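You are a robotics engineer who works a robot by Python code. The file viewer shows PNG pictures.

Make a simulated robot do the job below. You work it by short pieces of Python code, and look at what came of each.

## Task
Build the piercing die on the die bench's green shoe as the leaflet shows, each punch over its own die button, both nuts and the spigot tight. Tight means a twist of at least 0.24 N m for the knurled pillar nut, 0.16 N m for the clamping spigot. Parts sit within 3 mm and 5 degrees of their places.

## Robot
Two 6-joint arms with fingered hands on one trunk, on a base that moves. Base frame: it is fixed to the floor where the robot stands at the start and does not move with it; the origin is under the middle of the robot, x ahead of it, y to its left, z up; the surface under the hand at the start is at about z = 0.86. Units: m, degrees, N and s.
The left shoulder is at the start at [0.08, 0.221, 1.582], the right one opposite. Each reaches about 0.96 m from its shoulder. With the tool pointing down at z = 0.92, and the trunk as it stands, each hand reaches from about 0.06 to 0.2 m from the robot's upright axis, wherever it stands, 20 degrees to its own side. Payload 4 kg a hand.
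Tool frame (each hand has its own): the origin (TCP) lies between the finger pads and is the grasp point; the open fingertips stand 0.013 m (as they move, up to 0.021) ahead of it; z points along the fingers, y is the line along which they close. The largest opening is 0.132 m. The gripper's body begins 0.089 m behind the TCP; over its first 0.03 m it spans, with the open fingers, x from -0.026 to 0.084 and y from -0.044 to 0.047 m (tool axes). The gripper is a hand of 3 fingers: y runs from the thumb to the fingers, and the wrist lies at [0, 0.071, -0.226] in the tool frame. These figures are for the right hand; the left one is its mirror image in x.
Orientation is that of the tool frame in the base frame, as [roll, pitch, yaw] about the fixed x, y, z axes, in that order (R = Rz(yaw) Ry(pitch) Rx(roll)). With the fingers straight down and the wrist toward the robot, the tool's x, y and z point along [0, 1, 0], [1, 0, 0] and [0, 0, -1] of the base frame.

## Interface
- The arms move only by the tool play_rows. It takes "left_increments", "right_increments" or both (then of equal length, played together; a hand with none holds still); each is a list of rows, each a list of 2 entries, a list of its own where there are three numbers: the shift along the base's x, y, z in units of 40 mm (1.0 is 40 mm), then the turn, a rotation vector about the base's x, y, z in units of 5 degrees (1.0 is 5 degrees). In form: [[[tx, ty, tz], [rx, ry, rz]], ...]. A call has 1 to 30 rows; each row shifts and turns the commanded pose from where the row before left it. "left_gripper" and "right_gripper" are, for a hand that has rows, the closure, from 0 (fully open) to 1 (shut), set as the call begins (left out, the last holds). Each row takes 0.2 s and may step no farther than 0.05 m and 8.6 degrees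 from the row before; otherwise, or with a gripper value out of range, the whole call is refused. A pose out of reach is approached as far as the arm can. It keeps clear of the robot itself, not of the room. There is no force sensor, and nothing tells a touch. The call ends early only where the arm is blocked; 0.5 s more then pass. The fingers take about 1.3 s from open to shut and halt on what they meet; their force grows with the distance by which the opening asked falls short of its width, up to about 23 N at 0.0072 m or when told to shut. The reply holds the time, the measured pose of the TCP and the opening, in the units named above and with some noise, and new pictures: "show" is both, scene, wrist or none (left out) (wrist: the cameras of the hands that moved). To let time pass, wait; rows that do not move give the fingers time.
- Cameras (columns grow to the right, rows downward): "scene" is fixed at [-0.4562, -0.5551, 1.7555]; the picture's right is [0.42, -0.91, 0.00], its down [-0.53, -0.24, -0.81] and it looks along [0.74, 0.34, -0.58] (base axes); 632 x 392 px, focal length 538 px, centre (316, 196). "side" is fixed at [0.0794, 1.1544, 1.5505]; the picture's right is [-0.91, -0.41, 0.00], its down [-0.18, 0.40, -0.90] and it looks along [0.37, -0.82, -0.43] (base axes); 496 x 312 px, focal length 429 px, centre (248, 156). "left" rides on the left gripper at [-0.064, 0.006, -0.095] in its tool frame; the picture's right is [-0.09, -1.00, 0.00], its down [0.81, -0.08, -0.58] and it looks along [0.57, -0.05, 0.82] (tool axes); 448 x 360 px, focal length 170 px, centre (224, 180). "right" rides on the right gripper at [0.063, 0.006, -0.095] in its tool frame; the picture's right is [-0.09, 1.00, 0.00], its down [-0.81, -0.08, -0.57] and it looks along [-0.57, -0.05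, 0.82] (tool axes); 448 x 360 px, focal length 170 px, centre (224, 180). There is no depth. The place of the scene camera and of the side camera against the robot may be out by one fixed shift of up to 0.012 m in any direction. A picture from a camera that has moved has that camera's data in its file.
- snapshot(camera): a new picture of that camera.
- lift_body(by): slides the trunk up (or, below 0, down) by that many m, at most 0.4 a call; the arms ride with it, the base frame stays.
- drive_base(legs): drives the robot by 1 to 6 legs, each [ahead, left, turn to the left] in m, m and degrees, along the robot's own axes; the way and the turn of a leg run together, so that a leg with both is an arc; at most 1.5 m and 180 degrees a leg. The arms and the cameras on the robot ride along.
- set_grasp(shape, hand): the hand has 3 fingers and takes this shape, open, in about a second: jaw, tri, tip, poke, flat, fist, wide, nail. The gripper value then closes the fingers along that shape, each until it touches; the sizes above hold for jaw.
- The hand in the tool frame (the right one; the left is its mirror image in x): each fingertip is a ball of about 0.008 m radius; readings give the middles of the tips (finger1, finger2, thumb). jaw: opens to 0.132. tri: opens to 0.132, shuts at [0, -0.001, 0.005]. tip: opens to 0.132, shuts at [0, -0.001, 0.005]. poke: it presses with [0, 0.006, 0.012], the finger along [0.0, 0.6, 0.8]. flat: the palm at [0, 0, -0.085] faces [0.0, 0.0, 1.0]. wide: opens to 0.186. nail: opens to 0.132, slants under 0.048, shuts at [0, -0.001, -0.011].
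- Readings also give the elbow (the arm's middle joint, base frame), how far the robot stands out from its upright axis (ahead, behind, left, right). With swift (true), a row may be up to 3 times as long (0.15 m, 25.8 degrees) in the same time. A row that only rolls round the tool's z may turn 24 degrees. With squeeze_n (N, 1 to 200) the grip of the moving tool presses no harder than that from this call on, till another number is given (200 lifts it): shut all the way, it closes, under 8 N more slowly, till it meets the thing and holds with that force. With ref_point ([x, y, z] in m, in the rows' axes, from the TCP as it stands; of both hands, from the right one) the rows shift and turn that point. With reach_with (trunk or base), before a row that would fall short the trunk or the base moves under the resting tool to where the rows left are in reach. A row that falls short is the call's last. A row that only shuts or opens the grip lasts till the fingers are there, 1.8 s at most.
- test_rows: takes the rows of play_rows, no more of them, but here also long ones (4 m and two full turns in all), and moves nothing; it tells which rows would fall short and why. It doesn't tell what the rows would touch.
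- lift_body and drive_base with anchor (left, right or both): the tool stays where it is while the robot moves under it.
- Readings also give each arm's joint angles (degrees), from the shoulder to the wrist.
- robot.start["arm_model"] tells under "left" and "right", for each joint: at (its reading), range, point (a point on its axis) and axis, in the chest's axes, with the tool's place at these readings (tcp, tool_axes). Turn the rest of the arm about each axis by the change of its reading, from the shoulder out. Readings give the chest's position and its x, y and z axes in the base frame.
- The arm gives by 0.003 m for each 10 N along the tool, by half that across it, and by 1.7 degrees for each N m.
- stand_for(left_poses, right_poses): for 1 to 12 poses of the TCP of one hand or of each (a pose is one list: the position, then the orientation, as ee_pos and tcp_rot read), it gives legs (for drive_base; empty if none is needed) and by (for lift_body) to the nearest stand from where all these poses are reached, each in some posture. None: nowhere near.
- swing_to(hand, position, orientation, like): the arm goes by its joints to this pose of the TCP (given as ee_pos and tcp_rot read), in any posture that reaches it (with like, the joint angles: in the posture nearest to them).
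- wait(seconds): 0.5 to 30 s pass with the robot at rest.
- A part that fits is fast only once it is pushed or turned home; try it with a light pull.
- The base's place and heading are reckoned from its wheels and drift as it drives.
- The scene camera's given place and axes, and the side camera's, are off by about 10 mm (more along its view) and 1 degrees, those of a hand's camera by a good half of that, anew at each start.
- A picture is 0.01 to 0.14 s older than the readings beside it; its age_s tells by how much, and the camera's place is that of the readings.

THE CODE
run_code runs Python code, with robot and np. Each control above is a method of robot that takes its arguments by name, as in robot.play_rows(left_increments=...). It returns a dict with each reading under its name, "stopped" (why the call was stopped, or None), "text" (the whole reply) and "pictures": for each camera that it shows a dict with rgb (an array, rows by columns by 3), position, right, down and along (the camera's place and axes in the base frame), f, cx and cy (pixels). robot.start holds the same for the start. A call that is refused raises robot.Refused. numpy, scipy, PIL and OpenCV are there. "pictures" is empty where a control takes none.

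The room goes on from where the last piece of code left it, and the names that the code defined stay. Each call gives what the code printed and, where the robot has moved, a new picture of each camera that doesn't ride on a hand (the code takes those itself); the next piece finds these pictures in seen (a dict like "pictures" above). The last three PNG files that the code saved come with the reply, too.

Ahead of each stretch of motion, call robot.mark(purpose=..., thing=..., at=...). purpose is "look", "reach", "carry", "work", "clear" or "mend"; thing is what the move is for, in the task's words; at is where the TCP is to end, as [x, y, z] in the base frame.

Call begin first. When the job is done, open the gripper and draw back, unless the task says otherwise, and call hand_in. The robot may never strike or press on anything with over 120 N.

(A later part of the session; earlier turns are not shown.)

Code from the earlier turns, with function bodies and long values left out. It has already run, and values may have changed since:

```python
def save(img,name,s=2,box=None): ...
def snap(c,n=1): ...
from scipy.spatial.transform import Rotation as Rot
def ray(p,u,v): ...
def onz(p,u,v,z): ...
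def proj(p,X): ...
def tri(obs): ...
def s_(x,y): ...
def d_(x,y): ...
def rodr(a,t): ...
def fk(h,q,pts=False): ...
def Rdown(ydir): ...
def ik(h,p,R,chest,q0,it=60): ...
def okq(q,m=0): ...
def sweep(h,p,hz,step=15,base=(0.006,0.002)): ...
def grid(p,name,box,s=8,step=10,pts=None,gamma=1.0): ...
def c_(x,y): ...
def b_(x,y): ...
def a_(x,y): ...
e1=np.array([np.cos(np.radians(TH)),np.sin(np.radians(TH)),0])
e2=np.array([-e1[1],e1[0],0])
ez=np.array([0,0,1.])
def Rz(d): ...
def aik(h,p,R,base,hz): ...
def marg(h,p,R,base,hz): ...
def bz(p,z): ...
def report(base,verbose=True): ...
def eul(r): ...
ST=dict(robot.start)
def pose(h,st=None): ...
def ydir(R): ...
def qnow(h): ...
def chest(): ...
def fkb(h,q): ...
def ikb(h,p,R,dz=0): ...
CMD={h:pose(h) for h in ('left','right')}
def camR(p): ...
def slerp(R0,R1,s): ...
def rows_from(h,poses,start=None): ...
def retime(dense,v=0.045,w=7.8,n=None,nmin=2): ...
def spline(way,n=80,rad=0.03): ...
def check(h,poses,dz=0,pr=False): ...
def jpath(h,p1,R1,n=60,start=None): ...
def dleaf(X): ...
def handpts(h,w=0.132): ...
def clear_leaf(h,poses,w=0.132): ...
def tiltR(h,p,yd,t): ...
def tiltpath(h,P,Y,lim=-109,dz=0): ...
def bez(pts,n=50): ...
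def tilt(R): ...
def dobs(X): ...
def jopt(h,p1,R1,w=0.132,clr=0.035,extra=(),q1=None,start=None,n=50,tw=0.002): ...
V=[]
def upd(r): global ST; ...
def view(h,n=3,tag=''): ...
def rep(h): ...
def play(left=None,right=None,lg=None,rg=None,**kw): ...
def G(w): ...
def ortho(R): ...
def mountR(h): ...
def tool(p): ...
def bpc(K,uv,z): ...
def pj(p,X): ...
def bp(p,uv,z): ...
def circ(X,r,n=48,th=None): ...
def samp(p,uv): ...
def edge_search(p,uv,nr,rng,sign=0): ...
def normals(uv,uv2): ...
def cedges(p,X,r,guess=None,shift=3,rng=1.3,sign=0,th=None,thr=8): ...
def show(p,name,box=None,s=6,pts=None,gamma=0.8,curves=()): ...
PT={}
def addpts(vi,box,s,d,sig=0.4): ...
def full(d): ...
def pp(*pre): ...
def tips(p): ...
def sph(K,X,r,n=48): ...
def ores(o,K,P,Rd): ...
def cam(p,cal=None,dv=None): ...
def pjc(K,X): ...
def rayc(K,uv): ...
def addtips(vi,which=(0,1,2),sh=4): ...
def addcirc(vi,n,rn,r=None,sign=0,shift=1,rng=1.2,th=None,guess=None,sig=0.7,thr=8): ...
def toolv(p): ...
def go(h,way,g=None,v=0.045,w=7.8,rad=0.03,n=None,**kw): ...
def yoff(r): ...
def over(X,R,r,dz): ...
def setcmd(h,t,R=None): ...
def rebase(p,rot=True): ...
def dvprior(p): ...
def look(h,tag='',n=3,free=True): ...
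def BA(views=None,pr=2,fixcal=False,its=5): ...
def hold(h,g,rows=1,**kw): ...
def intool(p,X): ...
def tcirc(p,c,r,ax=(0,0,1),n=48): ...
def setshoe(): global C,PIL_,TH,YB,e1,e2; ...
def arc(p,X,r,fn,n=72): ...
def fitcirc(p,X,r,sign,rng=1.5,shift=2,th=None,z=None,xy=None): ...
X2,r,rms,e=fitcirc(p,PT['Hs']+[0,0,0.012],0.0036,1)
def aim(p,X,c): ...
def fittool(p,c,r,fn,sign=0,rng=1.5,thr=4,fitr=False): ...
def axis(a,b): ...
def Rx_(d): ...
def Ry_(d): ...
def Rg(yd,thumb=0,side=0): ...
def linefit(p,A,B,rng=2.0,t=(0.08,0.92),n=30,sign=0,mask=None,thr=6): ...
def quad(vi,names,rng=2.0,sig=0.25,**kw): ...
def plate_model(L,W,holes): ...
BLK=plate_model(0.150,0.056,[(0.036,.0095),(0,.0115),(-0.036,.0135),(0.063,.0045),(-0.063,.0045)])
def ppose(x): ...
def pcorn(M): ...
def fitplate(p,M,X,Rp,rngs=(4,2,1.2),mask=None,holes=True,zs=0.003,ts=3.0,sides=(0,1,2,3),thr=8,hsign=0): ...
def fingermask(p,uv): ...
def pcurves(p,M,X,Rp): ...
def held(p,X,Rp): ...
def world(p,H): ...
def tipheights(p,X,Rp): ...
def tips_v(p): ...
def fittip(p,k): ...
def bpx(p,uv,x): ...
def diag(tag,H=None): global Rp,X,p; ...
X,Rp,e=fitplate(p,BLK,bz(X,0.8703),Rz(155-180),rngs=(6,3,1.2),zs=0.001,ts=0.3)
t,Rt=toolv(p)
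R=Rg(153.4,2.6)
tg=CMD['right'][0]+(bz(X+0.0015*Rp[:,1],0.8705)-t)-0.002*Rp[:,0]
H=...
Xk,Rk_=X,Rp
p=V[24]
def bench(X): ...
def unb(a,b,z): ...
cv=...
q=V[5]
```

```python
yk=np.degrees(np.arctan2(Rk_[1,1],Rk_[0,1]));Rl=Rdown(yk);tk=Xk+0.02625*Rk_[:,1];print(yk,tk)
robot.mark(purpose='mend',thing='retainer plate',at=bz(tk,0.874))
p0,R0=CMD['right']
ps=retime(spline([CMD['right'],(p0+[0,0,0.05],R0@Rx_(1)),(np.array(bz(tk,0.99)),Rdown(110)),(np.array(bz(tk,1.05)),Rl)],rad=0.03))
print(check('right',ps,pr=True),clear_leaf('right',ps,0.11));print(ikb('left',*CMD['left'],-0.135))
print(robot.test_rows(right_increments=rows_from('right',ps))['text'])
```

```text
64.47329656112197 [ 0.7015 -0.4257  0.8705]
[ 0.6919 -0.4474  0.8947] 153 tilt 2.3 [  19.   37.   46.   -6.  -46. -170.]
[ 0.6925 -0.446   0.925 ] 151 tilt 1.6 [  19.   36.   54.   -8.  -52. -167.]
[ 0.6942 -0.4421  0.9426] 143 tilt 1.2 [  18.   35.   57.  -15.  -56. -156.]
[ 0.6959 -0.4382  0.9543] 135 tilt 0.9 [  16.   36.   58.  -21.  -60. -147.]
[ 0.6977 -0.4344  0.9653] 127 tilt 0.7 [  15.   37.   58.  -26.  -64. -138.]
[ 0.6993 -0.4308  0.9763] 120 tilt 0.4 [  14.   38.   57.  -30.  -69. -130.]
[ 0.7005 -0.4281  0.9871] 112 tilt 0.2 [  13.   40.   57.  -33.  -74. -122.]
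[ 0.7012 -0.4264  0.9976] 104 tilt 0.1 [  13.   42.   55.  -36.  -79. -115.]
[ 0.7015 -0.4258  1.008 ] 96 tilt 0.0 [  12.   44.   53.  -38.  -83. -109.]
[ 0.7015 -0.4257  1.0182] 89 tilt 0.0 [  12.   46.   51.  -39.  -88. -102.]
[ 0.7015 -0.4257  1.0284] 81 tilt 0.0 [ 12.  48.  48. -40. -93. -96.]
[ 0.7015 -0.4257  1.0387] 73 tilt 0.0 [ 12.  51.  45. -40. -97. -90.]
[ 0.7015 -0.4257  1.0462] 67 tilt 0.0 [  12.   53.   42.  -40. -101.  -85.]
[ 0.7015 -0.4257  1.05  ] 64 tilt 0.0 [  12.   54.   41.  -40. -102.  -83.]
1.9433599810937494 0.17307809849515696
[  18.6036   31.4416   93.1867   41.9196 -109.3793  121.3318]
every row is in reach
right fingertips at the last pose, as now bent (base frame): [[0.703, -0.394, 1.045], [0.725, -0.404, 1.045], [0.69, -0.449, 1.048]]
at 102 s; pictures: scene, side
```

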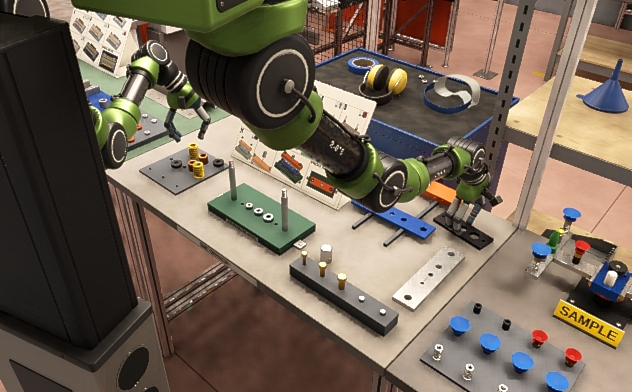

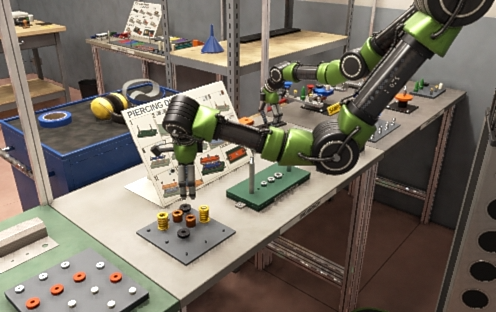

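```python
def trunk(by,anchor=None):
    r=robot.lift_body(by=by,**({'anchor':anchor} if anchor else {}));upd(r)
    for h in CMD:
        if anchor not in(h,'both'):CMD[h]=(CMD[h][0]+[0,0,by],CMD[h][1])
        JUMP[h]=True;rep(h)
JUMP={'left':False,'right':False}
_look=look
def look(h,tag='',n=3,free=True):
    p=_look(h,tag,n,free)
    if JUMP[h] and free:p['jump']=True;JUMP[h]=False
    return p
play(right=ps,rg=G(0.1065))
trunk(-0.135,'left')
p=look('right','lengthwise')
X,Rp,e=fitplate(p,BLK,Xk,Rk_,rngs=(6,3,1.2),zs=0.001,ts=0.3);print(held(p,X,Rp)[0],ST['right_fingertips'])
show(p,'a.png',pts=e,curves=pcurves(p,BLK,X,Rp))
```

```text
right t=105.7 pos [ 0.7029 -0.4269  1.0499] err mm [ 1.4 -1.2 -0.1] deg [-0.44 -0.23  0.13] w 0.1077 q [  12.2   51.6   45.5  -40.4 -103.4  -84.1] chest z 1.4773
left t=108.5 pos [0.6165 0.3278 0.9828] err mm [ 0.1 -0.4  2.8] deg [-0.32  0.16 -0.1 ] w 0.0453 q [  18.8   30.9   94.5   42.5 -110.   121.8] chest z 1.3448
right t=108.5 pos [ 0.7004 -0.4263  0.9142] err mm [-1.1 -0.6 -0.8] deg [-0.45 -0.01  0.03] w 0.1077 q [  12.2   51.7   44.8  -40.4 -103.2  -83.9] chest z 1.3448
view 49 right tool [ 0.7004 -0.4262  0.9147] ydir 64.49 tilt 0.46 off cmd mm [-1.1  -0.48 -0.27] deg [-0.45 -0.08  0.02]
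plate [ 0.687  -0.4487  0.8703] yaw 154.62 tilt about e1,e2 (deg) [-0.16 -4.14] n 274 med 0.20
[ 0.0026 -0.0257  0.0445] [[0.0119, 0.061, 0.005], [-0.0117, 0.0602, 0.0061], [0.0004, -0.0619, 0.0038]]
at 108 s; pictures: scene, side, a.png
```

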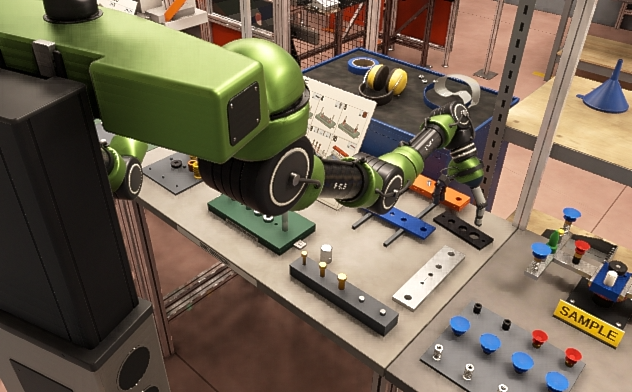

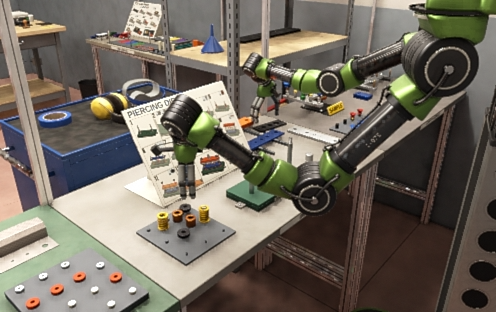

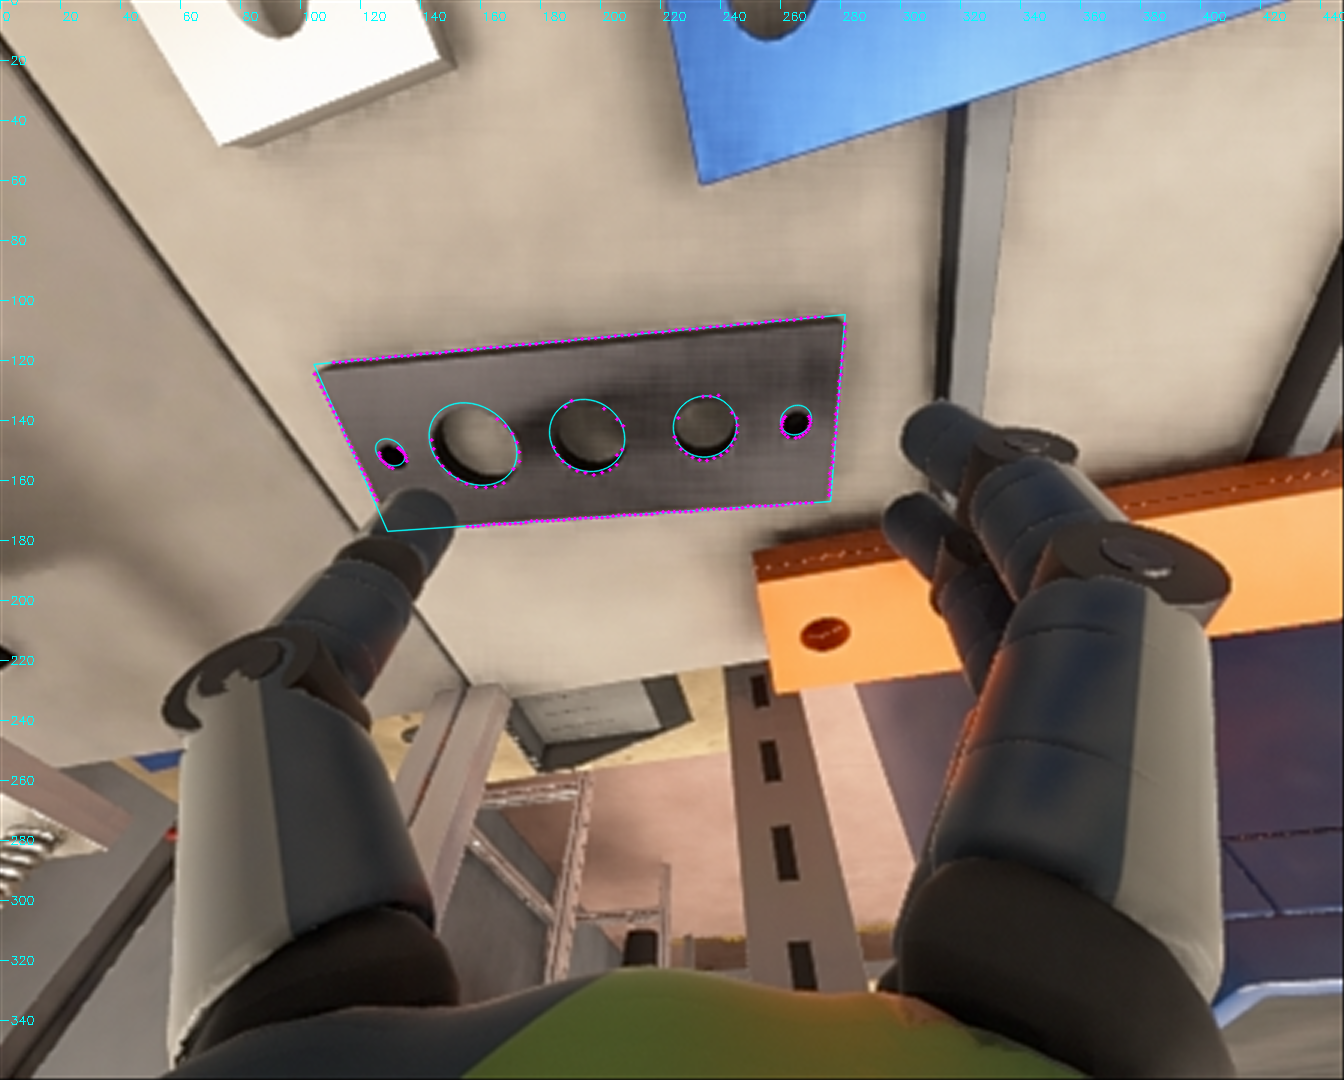

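```python
X,Rp,e=fitplate(p,BLK,Xk-0.001*e1,Rk_,rngs=(3,1.5,1.0),zs=0.0005,ts=0.03,sides=(1,2));print(held(p,X,Rp)[0])
addpts(p['i'],(0,0),3,dict(bluFR=(701,185),whFR=(221,146),orgNR=(758,580),orgFR=(774,693),org_R=(826,634)),0.6);BA(pr=1)
X,Rp,e=fitplate(p,BLK,X,Rp,rngs=(2,1.0),zs=0.0005,ts=0.03,sides=(1,2));print(bench(X),held(p,X,Rp)[0])
t,Rt=toolv(p);rebase(p,rot=False)
Rl=Rdown(np.degrees(np.arctan2(Rp[1,1],Rp[0,1])));R=Rl@Rt.T@CMD['right'][1]
tg=X+0.0265*Rp[:,1]+[0,0,0.005-0.002]
go('right',[(tg+[0,0,0.02],R),(tg,R)],v=0.01,rad=0.006)
p=look('right','in hole',free=False);X,Rp,e=fitplate(p,BLK,X,Rp,rngs=(3,1.5,1.0),zs=0.002,ts=0.03,sides=(1,2));print(tipheights(p,X,Rp),held(p,X,Rp)[0])
show(p,'a.png',(70,90,370,260),4,e,curves=pcurves(p,BLK,X,Rp))
```

```text
plate [ 0.6887 -0.4493  0.8694] yaw 154.54 tilt about e1,e2 (deg) [ 0.12 -0.02] n 223 med 0.13
[ 0.0008 -0.0255  0.0454]
left dt(tool) mm [-2.27  3.93 -6.53] +- [0.22 0.42 0.63] rot [ 0.15  0.29 -0.09] f,k [-0.0002 -0.0003]
right dt(tool) mm [ 0.64  1.25 -5.68] +- [0.19 0.44 0.64] rot [-0.03 -0.47 -0.24] f,k [0.0001 0.0011]
 v 49 right rms 0.72 dv [ 0.97 -0.39 -0.33] [-0.01  0.06  0.02] true-raw [-4.09 -2.06  2.03]
plate [ 0.69   -0.4496  0.8695] yaw 154.53 tilt about e1,e2 (deg) [ 0.12 -0.02] n 223 med 0.13
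[ 0.7904 -0.2312  0.8695] [ 0.0007 -0.0255  0.0457]
right t=110.1 pos [ 0.7017 -0.4253  0.8732] err mm [0.3 0.4 0.6] deg [-0.37  0.09  0.1 ] w 0.1077 q [ 12.2  53.4  34.7 -39.  -96.9 -78.6] chest z 1.3448
view 50 right tool [ 0.7024 -0.4255  0.8732] ydir 64.60 tilt 0.14 off cmd mm [1.   0.15 0.64] deg [-0.36  0.01  0.1 ]
plate [ 0.6898 -0.4494  0.8694] yaw 154.63 tilt about e1,e2 (deg) [ 0.11 -0.01] n 199 med 0.13
[[-10.8  88.   -1.3]
 [ 12.8  87.2  -2.4]
 [  0.7 -34.9   0. ]] [ 0.0011 -0.027   0.0038]
at 110 s; pictures: scene, side, a.png
```

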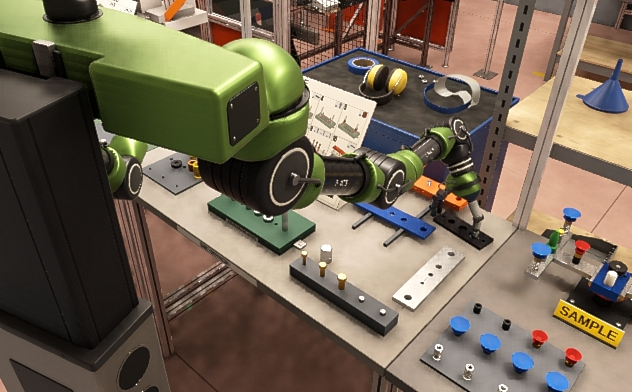

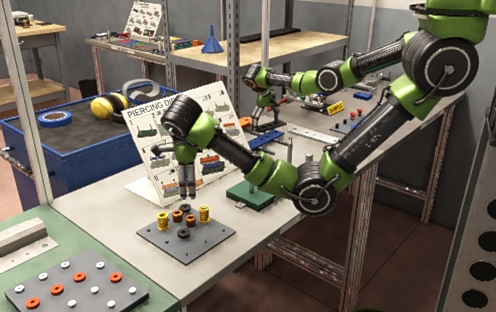

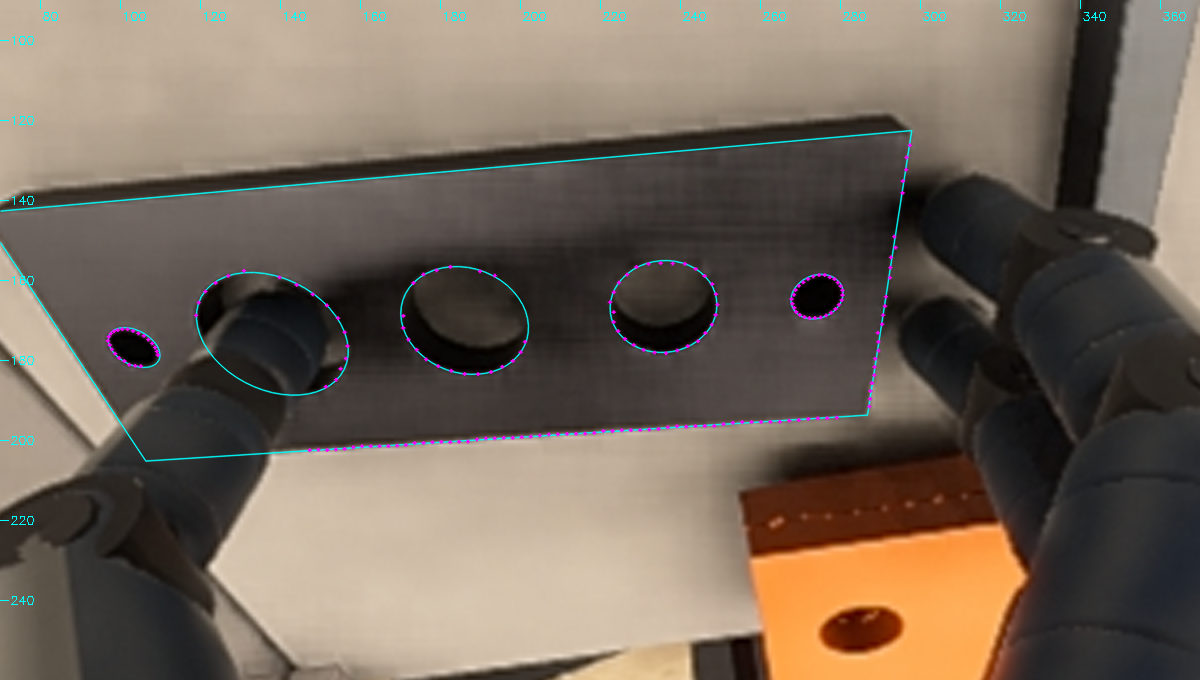

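```python
import inspect
print(CMD)
print({k:(v if not isinstance(v,dict) else '...') for k,v in ST.items() if k not in ('text','pictures')})
q=snap('right',2)
show(q,'cur.png',(0,0,448,360),2)
```

```text
{'left': (array([0.6164, 0.3282, 0.98  ]), array([[-0.866, -0.5  ,  0.   ],
       [-0.5  ,  0.866,  0.   ],
       [ 0.   ,  0.   , -1.   ]])), 'right': (array([ 0.7014, -0.4257,  0.8726]), array([[-0.9026,  0.4305, -0.0016],
       [ 0.4305,  0.9025,  0.008 ],
       [ 0.0049,  0.0065, -1.    ]]))}
{'stopped': None, 'time': 110.1, 'left_ee_pos': [0.6163, 0.3278, 0.9825], 'left_tcp_rot': [-179.8, -0.3, -150.1], 'left_grip_width': 0.0453, 'left_shape': 'jaw', 'left_fingertips': [[-0.012, 0.0297, 0.005], [0.012, 0.0306, 0.0048], [0.0003, -0.0321, 0.0039]], 'left_joint angles': [18.8, 30.9, 0.0, 94.4, 42.5, -109.9, 121.8], 'left_elbow': [0.2927, 0.2918, 1.0421], 'right_ee_pos': [0.7017, -0.4253, 0.8732], 'right_tcp_rot': [180.0, -0.2, 154.6], 'right_grip_width': 0.1077, 'right_shape': 'jaw', 'right_fingertips': [[0.0119, 0.061, 0.005], [-0.0117, 0.0602, 0.0061], [0.0004, -0.0619, 0.0038]], 'right_joint angles': [12.2, 53.4, 0.0, 34.7, -39.0, -96.9, -78.6], 'right_elbow': [0.3953, -0.2897, 1.1513], "right joints allow a turn about the tool's z of": [10.0, -90.0], 'trunk travel left (down, up)': [-0.595, 0.245], 'robot x, y, heading': [0.0024, -0.0009, -0.3], 'stands out': [0.786, 0.29, 0.448, 0.5], 'chest position': [0.0041, 0.0002, 1.3448], 'chest axes': [[1.0, 0.0, -0.0034], [0.0, 1.0, -0.0001], [0.0034, 0.0001, 1.0]]}
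at 110 s; pictures: cur.png
```

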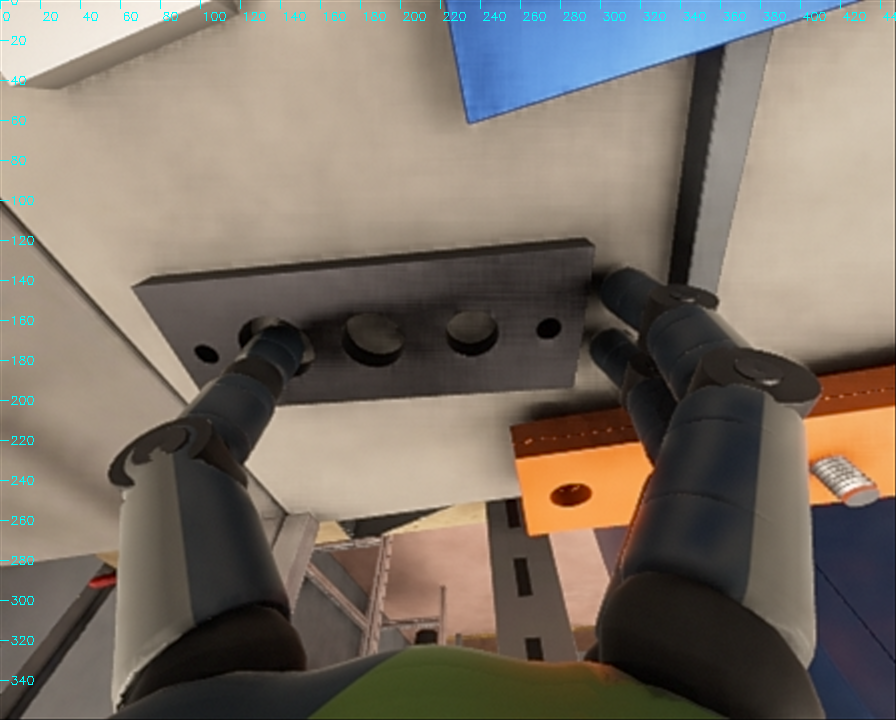

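```python
a=snap('scene',2); show(a,'sc.png',(0,0,632,392),2)
b=snap('side',2); show(b,'sd.png',(0,0,496,312),2)
```

```text
at 110 s; pictures: sc.png, sd.png
```

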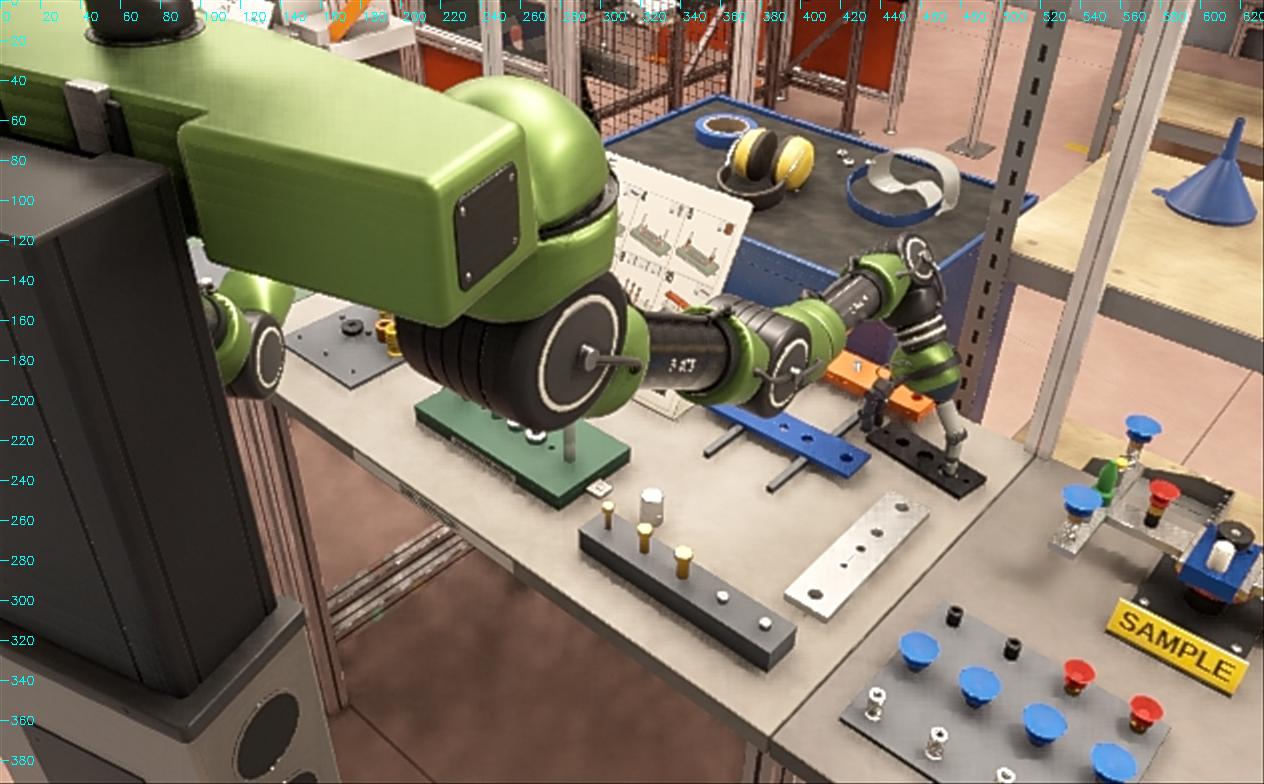

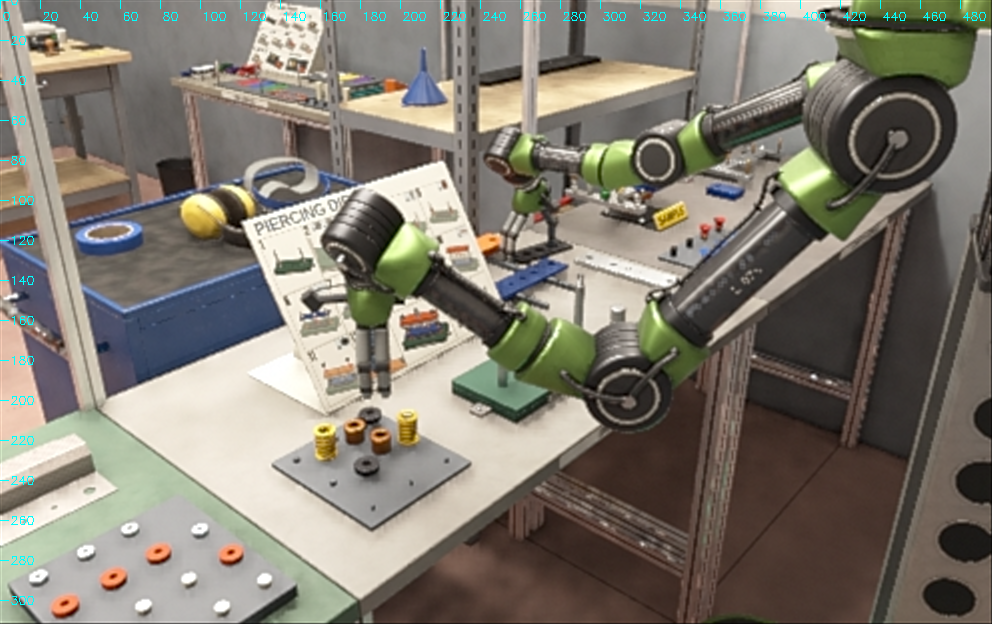

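```python
robot.mark(purpose='mend',thing='black retainer',at=[0.7014,-0.4257,0.8716])
c,R=CMD['right']
ps=[(c+[0,0,-0.001],R)]*4
r=play(right=ps,rg=G(0.085),squeeze_n=200)
H=diag('thumbhole closed')
print(tipheights(p,X,Rp))
show(p,'cur.png',(40,80,360,260),4,curves=pcurves(p,BLK,X,Rp))
```

```text
right t=111.0 pos [ 0.7019 -0.4254  0.8734] err mm [0.5 0.3 1.8] deg [-0.05 -0.17  0.1 ] w 0.0943 q [ 12.4  53.5  34.6 -38.7 -96.7 -78.6] chest z 1.3441
view 51 right tool [ 0.7029 -0.4253  0.8738] ydir 64.57 tilt 0.39 off cmd mm [1.46 0.41 2.27] deg [-0.07 -0.12  0.08]
plate [ 0.6881 -0.4469  0.8713] yaw 154.84 tilt about e1,e2 (deg) [ 0.22 -3.43] n 195 med 0.17
  in tool [  3.98 -25.93   2.42] tips [[55.7, 5.9], [56.1, 6.0], [-53.2, 3.0]] [[0.0119, 0.0553, 0.0062], [-0.0115, 0.055, 0.0059], [0.0, -0.0532, 0.0043]] 0.0943
[[ -7.8  81.2  -3.8]
 [ 15.6  80.8  -4.9]
 [  3.7 -27.3  -1.9]]
at 111 s; pictures: scene, side, cur.png
```

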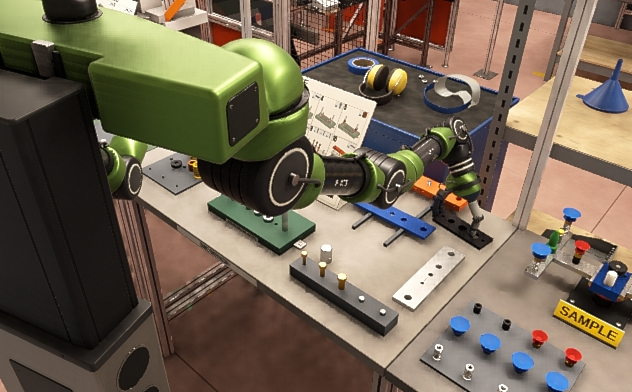

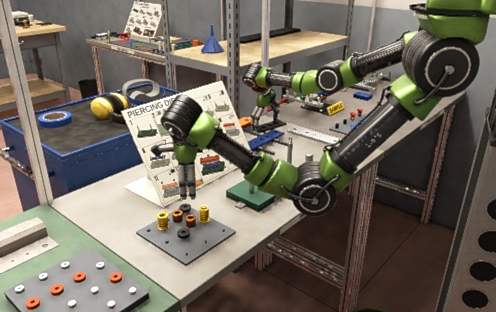

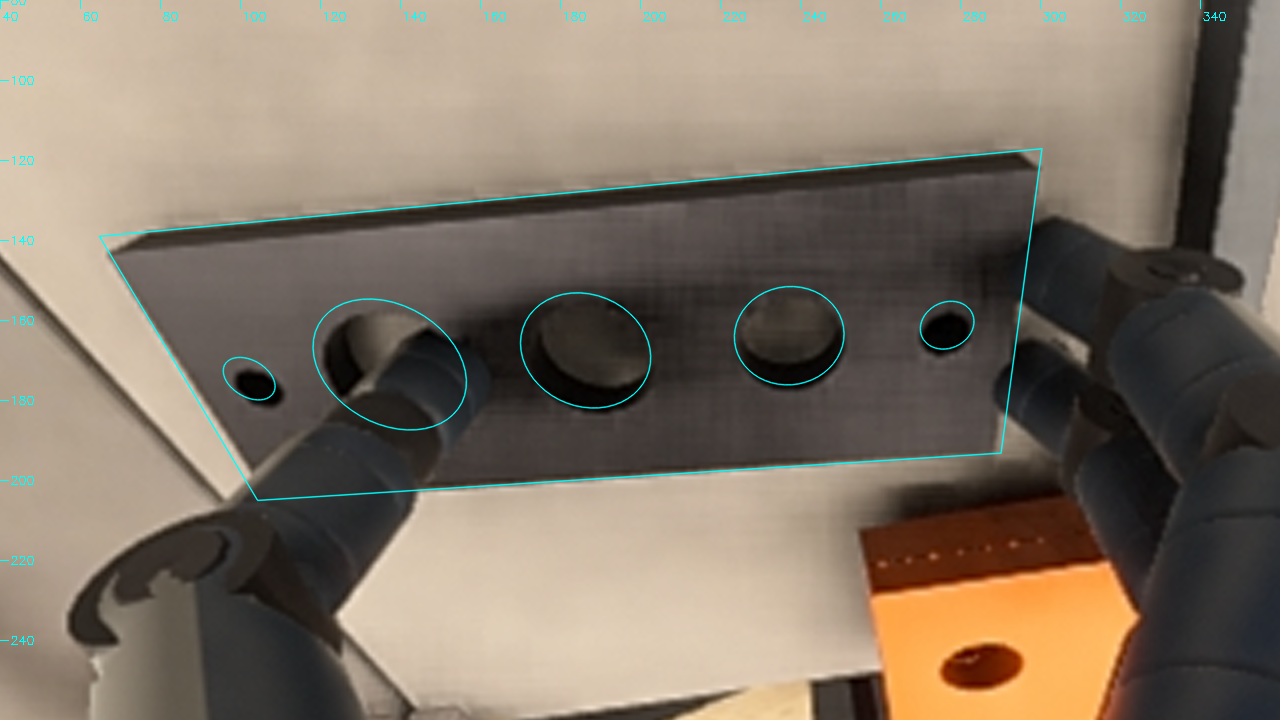

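```python
print(BLK)
X0=np.array([0.6898,-0.4494,0.8694]);R0=Rz(154.6-180) if False else None
print(Rp)
Rp0=Rot.from_euler('z',154.6-180,degrees=True).as_matrix()
for sd in [(0,1,2,3),(1,2,3),(0,2,3),(0,1,3),(0,1,2)]:
    a=fitplate(p,BLK,X0,Rp0,rngs=(2.5,1.5,1.0),sides=sd)
print(pcorn(BLK))
```

```text
{'L': 0.15, 'W': 0.056, 'holes': [(0.036, 0.0095), (0, 0.0115), (-0.036, 0.0135), (0.063, 0.0045), (-0.063, 0.0045)]}
[[ 0.9033  0.425  -0.0584]
 [-0.425   0.9051  0.0136]
 [ 0.0586  0.0126  0.9982]]
plate [ 0.6908 -0.4478  0.8699] yaw 154.60 tilt about e1,e2 (deg) [0.04 0.31] n 267 med 0.13
plate [ 0.6908 -0.4478  0.8699] yaw 154.61 tilt about e1,e2 (deg) [0.08 0.32] n 247 med 0.13
plate [ 0.6908 -0.4478  0.8698] yaw 154.60 tilt about e1,e2 (deg) [0.04 0.37] n 211 med 0.12
plate [ 0.6908 -0.4478  0.8699] yaw 154.59 tilt about e1,e2 (deg) [0.04 0.31] n 261 med 0.13
plate [ 0.6908 -0.4477  0.8699] yaw 154.65 tilt about e1,e2 (deg) [0.09 0.24] n 192 med 0.12
[[-0.028 -0.075  0.   ]
 [ 0.028 -0.075  0.   ]
 [ 0.028  0.075  0.   ]
 [-0.028  0.075  0.   ]]
at 111 s; pictures: none, as the robot has not moved
```

```python
X,Rp,e=fitplate(p,BLK,X0,Rp0,rngs=(2.5,1.5,1.0))
H=held(p,X,Rp);print(H[0]*1e3)
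print(tipheights(p,X,Rp))
print(bench(X))
show(p,'cur.png',(100,120,340,220),5,curves=pcurves(p,BLK,X,Rp),gamma=0.6)
p2=look('right','again',free=False,n=3)
X2,Rp2,e=fitplate(p2,BLK,X,Rp,rngs=(2,1.0));print(held(p2,X2,Rp2)[0]*1e3,tipheights(p2,X2,Rp2),[np.round(fittip(p2,k)*1e3,1).tolist() for k in range(3)],p2['r']['right_fingertips'],p2['r']['right_grip_width'],p2['r']['time'])
```

```text
plate [ 0.6908 -0.4478  0.8699] yaw 154.60 tilt about e1,e2 (deg) [0.04 0.31] n 267 med 0.13
[  1.1793 -25.5039   3.7941]
[[-10.7  80.8  -1.9]
 [ 12.7  80.5  -1.5]
 [  1.2 -27.7  -0.7]]
[ 0.7907 -0.2292  0.8699]
view 52 right tool [ 0.7029 -0.4253  0.8738] ydir 64.57 tilt 0.39 off cmd mm [1.46 0.41 2.27] deg [-0.07 -0.12  0.08]
plate [ 0.6908 -0.4477  0.8699] yaw 154.59 tilt about e1,e2 (deg) [0.03 0.31] n 269 med 0.12
Traceback (most recent call last):
  File "code69", line 7, in <module>
    X2,Rp2,e=fitplate(p2,BLK,X,Rp,rngs=(2,1.0));print(held(p2,X2,Rp2)[0]*1e3,tipheights(p2,X2,Rp2),[np.round(fittip(p2,k)*1e3,1).tolist() for k in range(3)],p2['r']['right_fingertips'],p2['r']['right_grip_width'],p2['r']['time'])
                                                                                                                                                             ~~~~~~~^^^^^^^^^^^^^^^^^^^^
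KeyError: 'right_fingertips'
at 111 s; pictures: cur.png
```

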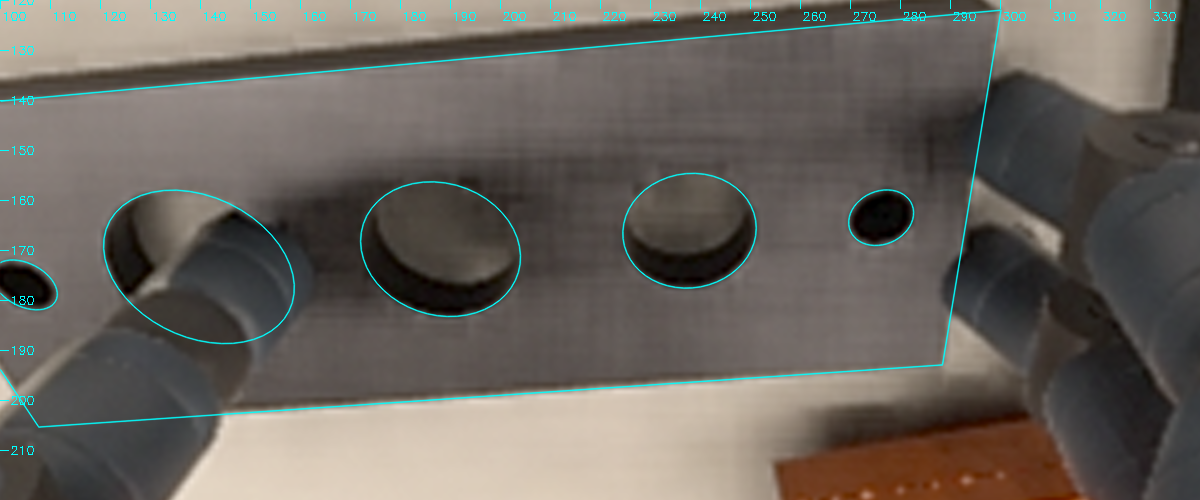

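```python
Xs,Rs0=X.copy(),Rp.copy()
c0,R0=CMD['right']
piv=Xs+Rs0@np.array([0,-0.075,-0.008])
def P7(ang,d,dyaw=0,up=0.0012):
    # hand pose with plate tilted by ang about its right-end bottom edge, shifted by d, turned by dyaw about the pivot
    Q=Rz(dyaw)@Rot.from_rotvec(np.radians(ang)*np.r_[Rs0[:2,0],0]).as_matrix()
    return piv+d+Q@(c0-piv)+[0,0,up],Q@R0,piv+d+Q@(Xs-piv),Q@Rs0
dyaw=1.9
Xe=P7(4.2,np.zeros(3),dyaw)[2]
dfin=unb(0.790,-0.193,Xe[2])-Xe;dfin[2]=0
print(dfin,bench(dfin))
for a,s in[(5.8,0.3),(5.8,1),(4.2,1)]:
    q=P7(a,dfin*s,dyaw*s);print(q[0],bench(q[2]),[np.round(bench(q[2]+q[3]@np.array([x,0.075,-0.008])),4) for x in(-.028,.028)],ikb('right',q[0],q[1]))
robot.mark(purpose='mend',thing='black retainer',at=P7(4.2,dfin,dyaw)[0].tolist())
ps=[P7(a,dfin*s,dyaw*s)[:2] for a,s in[(0.7,0),(2.2,0.02),(4.0,0.08),(5.3,0.18),(5.8,0.3)]]
play(right=ps)
p=look('right','tilted',free=False,n=1)
Xp,Rpp=world(p,H)
X,Rp,e=fitplate(p,BLK,Xp,Rpp,rngs=(2.5,1.5,1.0))
print(held(p,X,Rp)[0]*1e3,tipheights(p,X,Rp),ST['right_grip_width'])
inc=np.degrees(np.arcsin(Rp[2,1]));print('incline',inc)
show(p,'cur.png',(40,80,360,260),4,curves=pcurves(p,BLK,X,Rp))
if inc>4.9 and len(e)>200:
    ps=[P7(a,dfin*s,dyaw*s)[:2] for a,s in[(6.0,0.45),(6.0,0.68),(5.9,0.88),(5.4,0.98),(4.4,1.0)]]
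    play(right=ps)
    p=look('right','on rail',free=False,n=2)
    Xp,Rpp=world(p,held(V[-2],X,Rp))
    X,Rp,e=fitplate(p,BLK,Xp,Rpp,rngs=(2.5,1.5,1.0))
    print(held(p,X,Rp)[0]*1e3,tipheights(p,X,Rp),ST['right_grip_width'],bench(X))
    show(p,'cur2.png',(40,40,400,260),3,curves=pcurves(p,BLK,X,Rp))
```

```text
[0.0124 0.0346 0.    ] [0.0019 0.0367 0.    ]
[ 0.7036 -0.4162  0.8828] [ 0.7904 -0.2193  0.8774] [array([ 0.7731, -0.1407,  0.8772]), array([ 0.8286, -0.1485,  0.8769])] [ 13.3596  52.6594  38.1706 -33.3582 -97.3635 -81.0181]
[ 0.7102 -0.3911  0.8828] [ 0.79   -0.1934  0.8774] [array([ 0.7709, -0.1152,  0.8772]), array([ 0.8265, -0.1218,  0.8769])] [ 11.1012  52.6809  38.1324 -33.2657 -97.8606 -80.227 ]
[ 0.7104 -0.3906  0.88  ] [ 0.79   -0.193   0.8753] [array([ 0.771 , -0.1149,  0.873 ]), array([ 0.8266, -0.1214,  0.8727])] [ 10.5155  53.3863  36.0724 -34.6889 -97.3534 -79.1753]
right t=113.1 pos [ 0.7042 -0.4164  0.8828] err mm [ 0.6 -0.2  0. ] deg [-0.29  0.26  0.2 ] w 0.0939 q [ 13.4  50.8  42.2 -33.9 -99.  -82.5] chest z 1.345
view 53 right tool [ 0.7045 -0.4154  0.8828] ydir 65.23 tilt 5.74 off cmd mm [0.91 0.84 0.02] deg [-0.38  0.23  0.17]
plate [ 0.6931 -0.4376  0.8766] yaw 155.22 tilt about e1,e2 (deg) [ 4.99 -0.51] n 262 med 0.13
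[  1.0498 -25.4639   3.7062] [[-10.9  80.8  -1.5]
 [ 12.5  80.5  -1.2]
 [  1.7 -27.2  -0.7]] 0.0939
incline 5.022348211940742
right t=114.5 pos [ 0.711  -0.3914  0.8828] err mm [ 0.7 -0.7  2.4] deg [-0.1  -0.05 -0.22] w 0.0939 q [ 10.7  51.4  40.8 -34.7 -99.4 -80.6] chest z 1.345
view 54 right tool [ 0.7117 -0.3912  0.8827] ydir 66.12 tilt 4.73 off cmd mm [ 1.37 -0.54  2.31] deg [-0.06 -0.03 -0.28]
plate [ 0.7005 -0.4138  0.8768] yaw 156.18 tilt about e1,e2 (deg) [4.66 0.12] n 272 med 0.13
[  1.0816 -25.5666   3.791 ] [[-10.7  80.9  -2.3]
 [ 12.7  80.6  -1.9]
 [  1.7 -27.1  -0.3]] 0.0939 [ 0.7902 -0.1939  0.8768]
at 115 s; pictures: scene, side, cur.png, cur2.png
```

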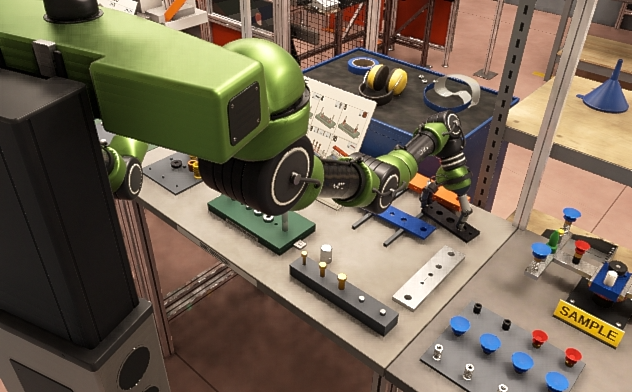

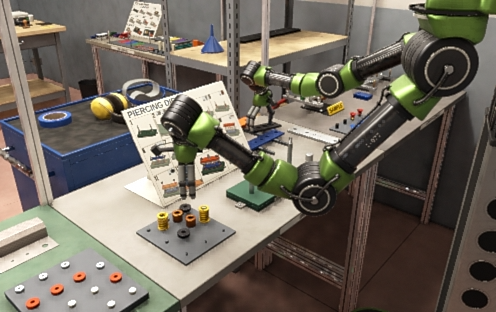

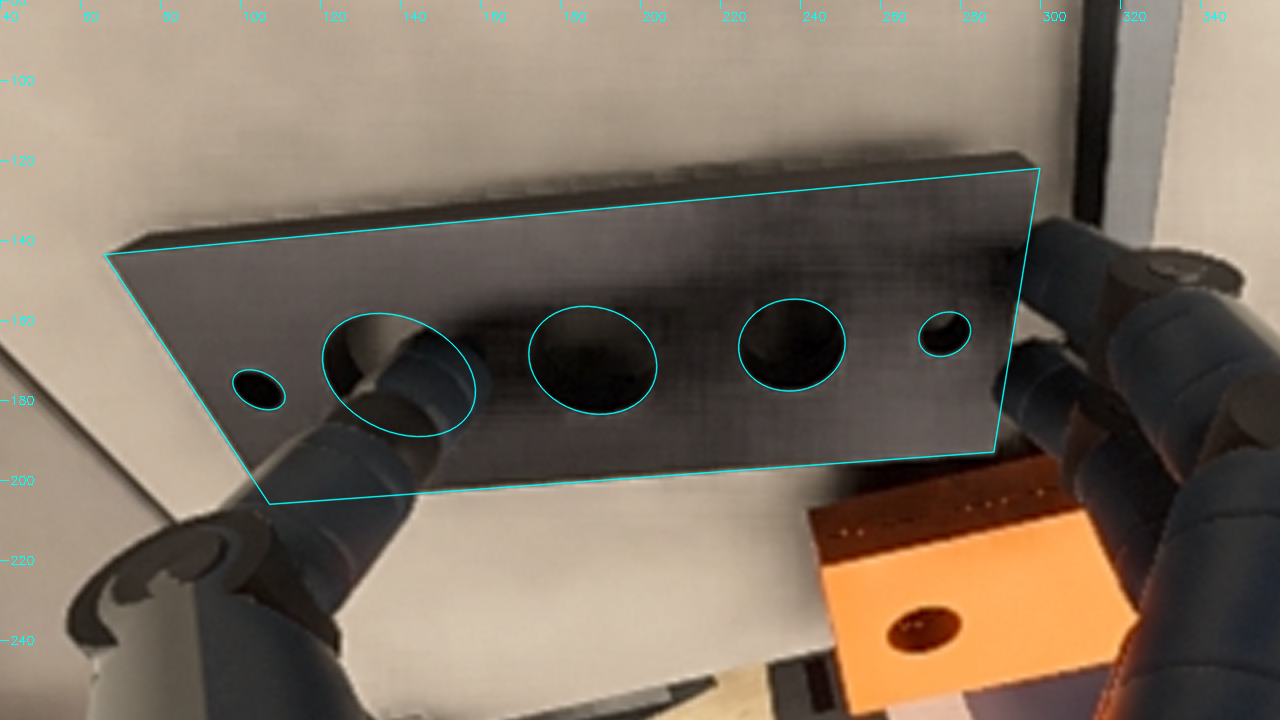

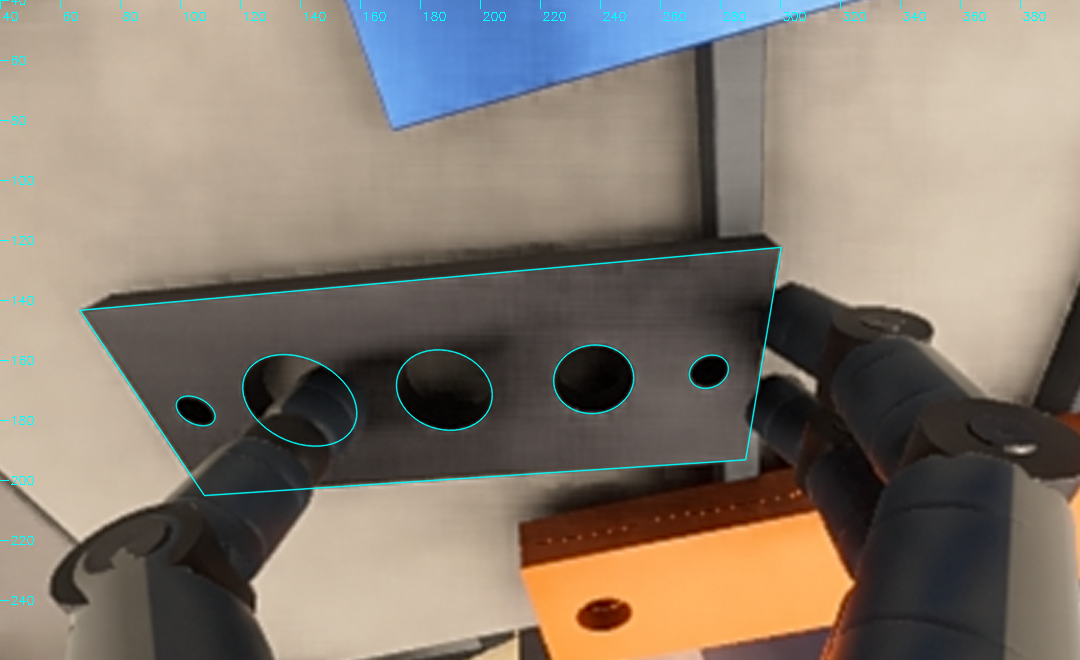

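```python
bc=bp(p,(171,83),0.880);oc=bp(p,(213.7,228.5),0.890);ob=bp(p,(213,214),0.874)
for n,a in(('blue',bc),('or top',oc),('or bot',ob)):print(n,bench(a),(a-X)@Rp*1e3)
Xr,Rr=X.copy(),Rp.copy()
# tool frame for the regrip: y toward the robot across the plate, z into the plate
Rt=np.column_stack([-Rr[:,1],-Rr[:,0],-Rr[:,2]]);print(np.linalg.det(Rt),ydir(Rt),tilt(Rt))
pt=Xr+Rr@np.array([0,-0.003,0.0005])
hov=pt-Rt[:,2]*0.030
print(pt,ikb('right',pt,Rt),ikb('right',hov,Rt))
c0,R0=CMD['right']
way=[(c0+[0,0,0.03],R0),(hov+[0,0,0.006],slerp(R0,Rt,0.9)),(hov,Rt)]
ps=retime(spline([CMD['right']]+way,rad=0.012))
print(len(ps),check('right',ps),clear_leaf('right',ps))
```

```text
blue [ 0.7353 -0.1839  0.88  ] [-55.7333   3.4388   2.2826]
or top [ 0.8416 -0.1881  0.89  ] [50.151  13.0436 12.8118]
or bot [ 0.841  -0.1882  0.874 ] [49.8293 11.5888 -3.1278]
0.9999999999999988 156.231504798163 4.668205939173916
[ 0.6993 -0.4166  0.877 ] [  18.3987   33.8195   70.5413    0.0864  -64.8188 -172.9618] [  18.6419   34.7753   73.9613    0.2493  -69.1954 -173.2015]
14 -1.2014590648365129 0.12626896815691377
at 115 s; pictures: none, as the robot has not moved
```

```python
Rt=Rot.from_rotvec(np.radians(-2.1)*Rr[:,2]).as_matrix()@np.column_stack([-Rr[:,1],-Rr[:,0],-Rr[:,2]])
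hov=pt-Rt[:,2]*0.018
c0,R0=CMD['right']
up=-R0[:,2]
robot.mark(purpose='clear',thing='black retainer',at=(c0+up*0.026).tolist())
play(right=[(c0+up*d,R0) for d in(0.001,0.002,0.004,0.012,0.026)],rg=G(0.104))
robot.mark(purpose='reach',thing='black retainer',at=pt.tolist())
c1=CMD['right'][0]
go('right',[(c1+[0,-0.004,0.007],slerp(R0,Rt,0.2)),(hov+[0,0,0.016],slerp(R0,Rt,0.93)),(hov,Rt)],g=G(0.063),rad=0.012)
p=look('right','regrip hover',n=3)
X,Rp,e=fitplate(p,BLK,Xr,Rr,rngs=(3,1.5,1.0))
print(held(p,X,Rp)[0]*1e3,tipheights(p,X,Rp),ST['right_grip_width'],bench(X))
show(p,'cur.png',(80,40,380,320),3,curves=pcurves(p,BLK,X,Rp))
```

```text
right t=116.1 pos [ 0.7085 -0.3923  0.907 ] err mm [-1.1  0.4  0.7] deg [-0.25  0.12 -0.22] w 0.1055 q [  10.8   51.1   45.5  -35.5 -103.   -83.3] chest z 1.3442
right t=119.2 pos [ 0.6981 -0.4186  0.8968] err mm [-0.8 -0.6  1.8] deg [-0.06 -0.37  0.  ] w 0.0618 q [  18.7   33.5   74.9   -1.   -68.6 -171. ] chest z 1.3442
view 55 right tool [ 0.6982 -0.4183  0.8969] ydir 154.05 tilt 4.73 off cmd mm [-0.7  -0.33  1.91] deg [-0.03 -0.32 -0.09]
plate [ 0.7006 -0.4142  0.8766] yaw 156.19 tilt about e1,e2 (deg) [ 4.77 -0.07] n 332 med 0.13
[-3.1033 -0.582  20.6199] [[-39.9 -13.7  15.5]
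 [-39.5  10.5  15.2]
 [ 39.2  -3.9  17.1]] 0.0618 [ 0.7904 -0.1942  0.8766]
at 119 s; pictures: scene, side, cur.png
```

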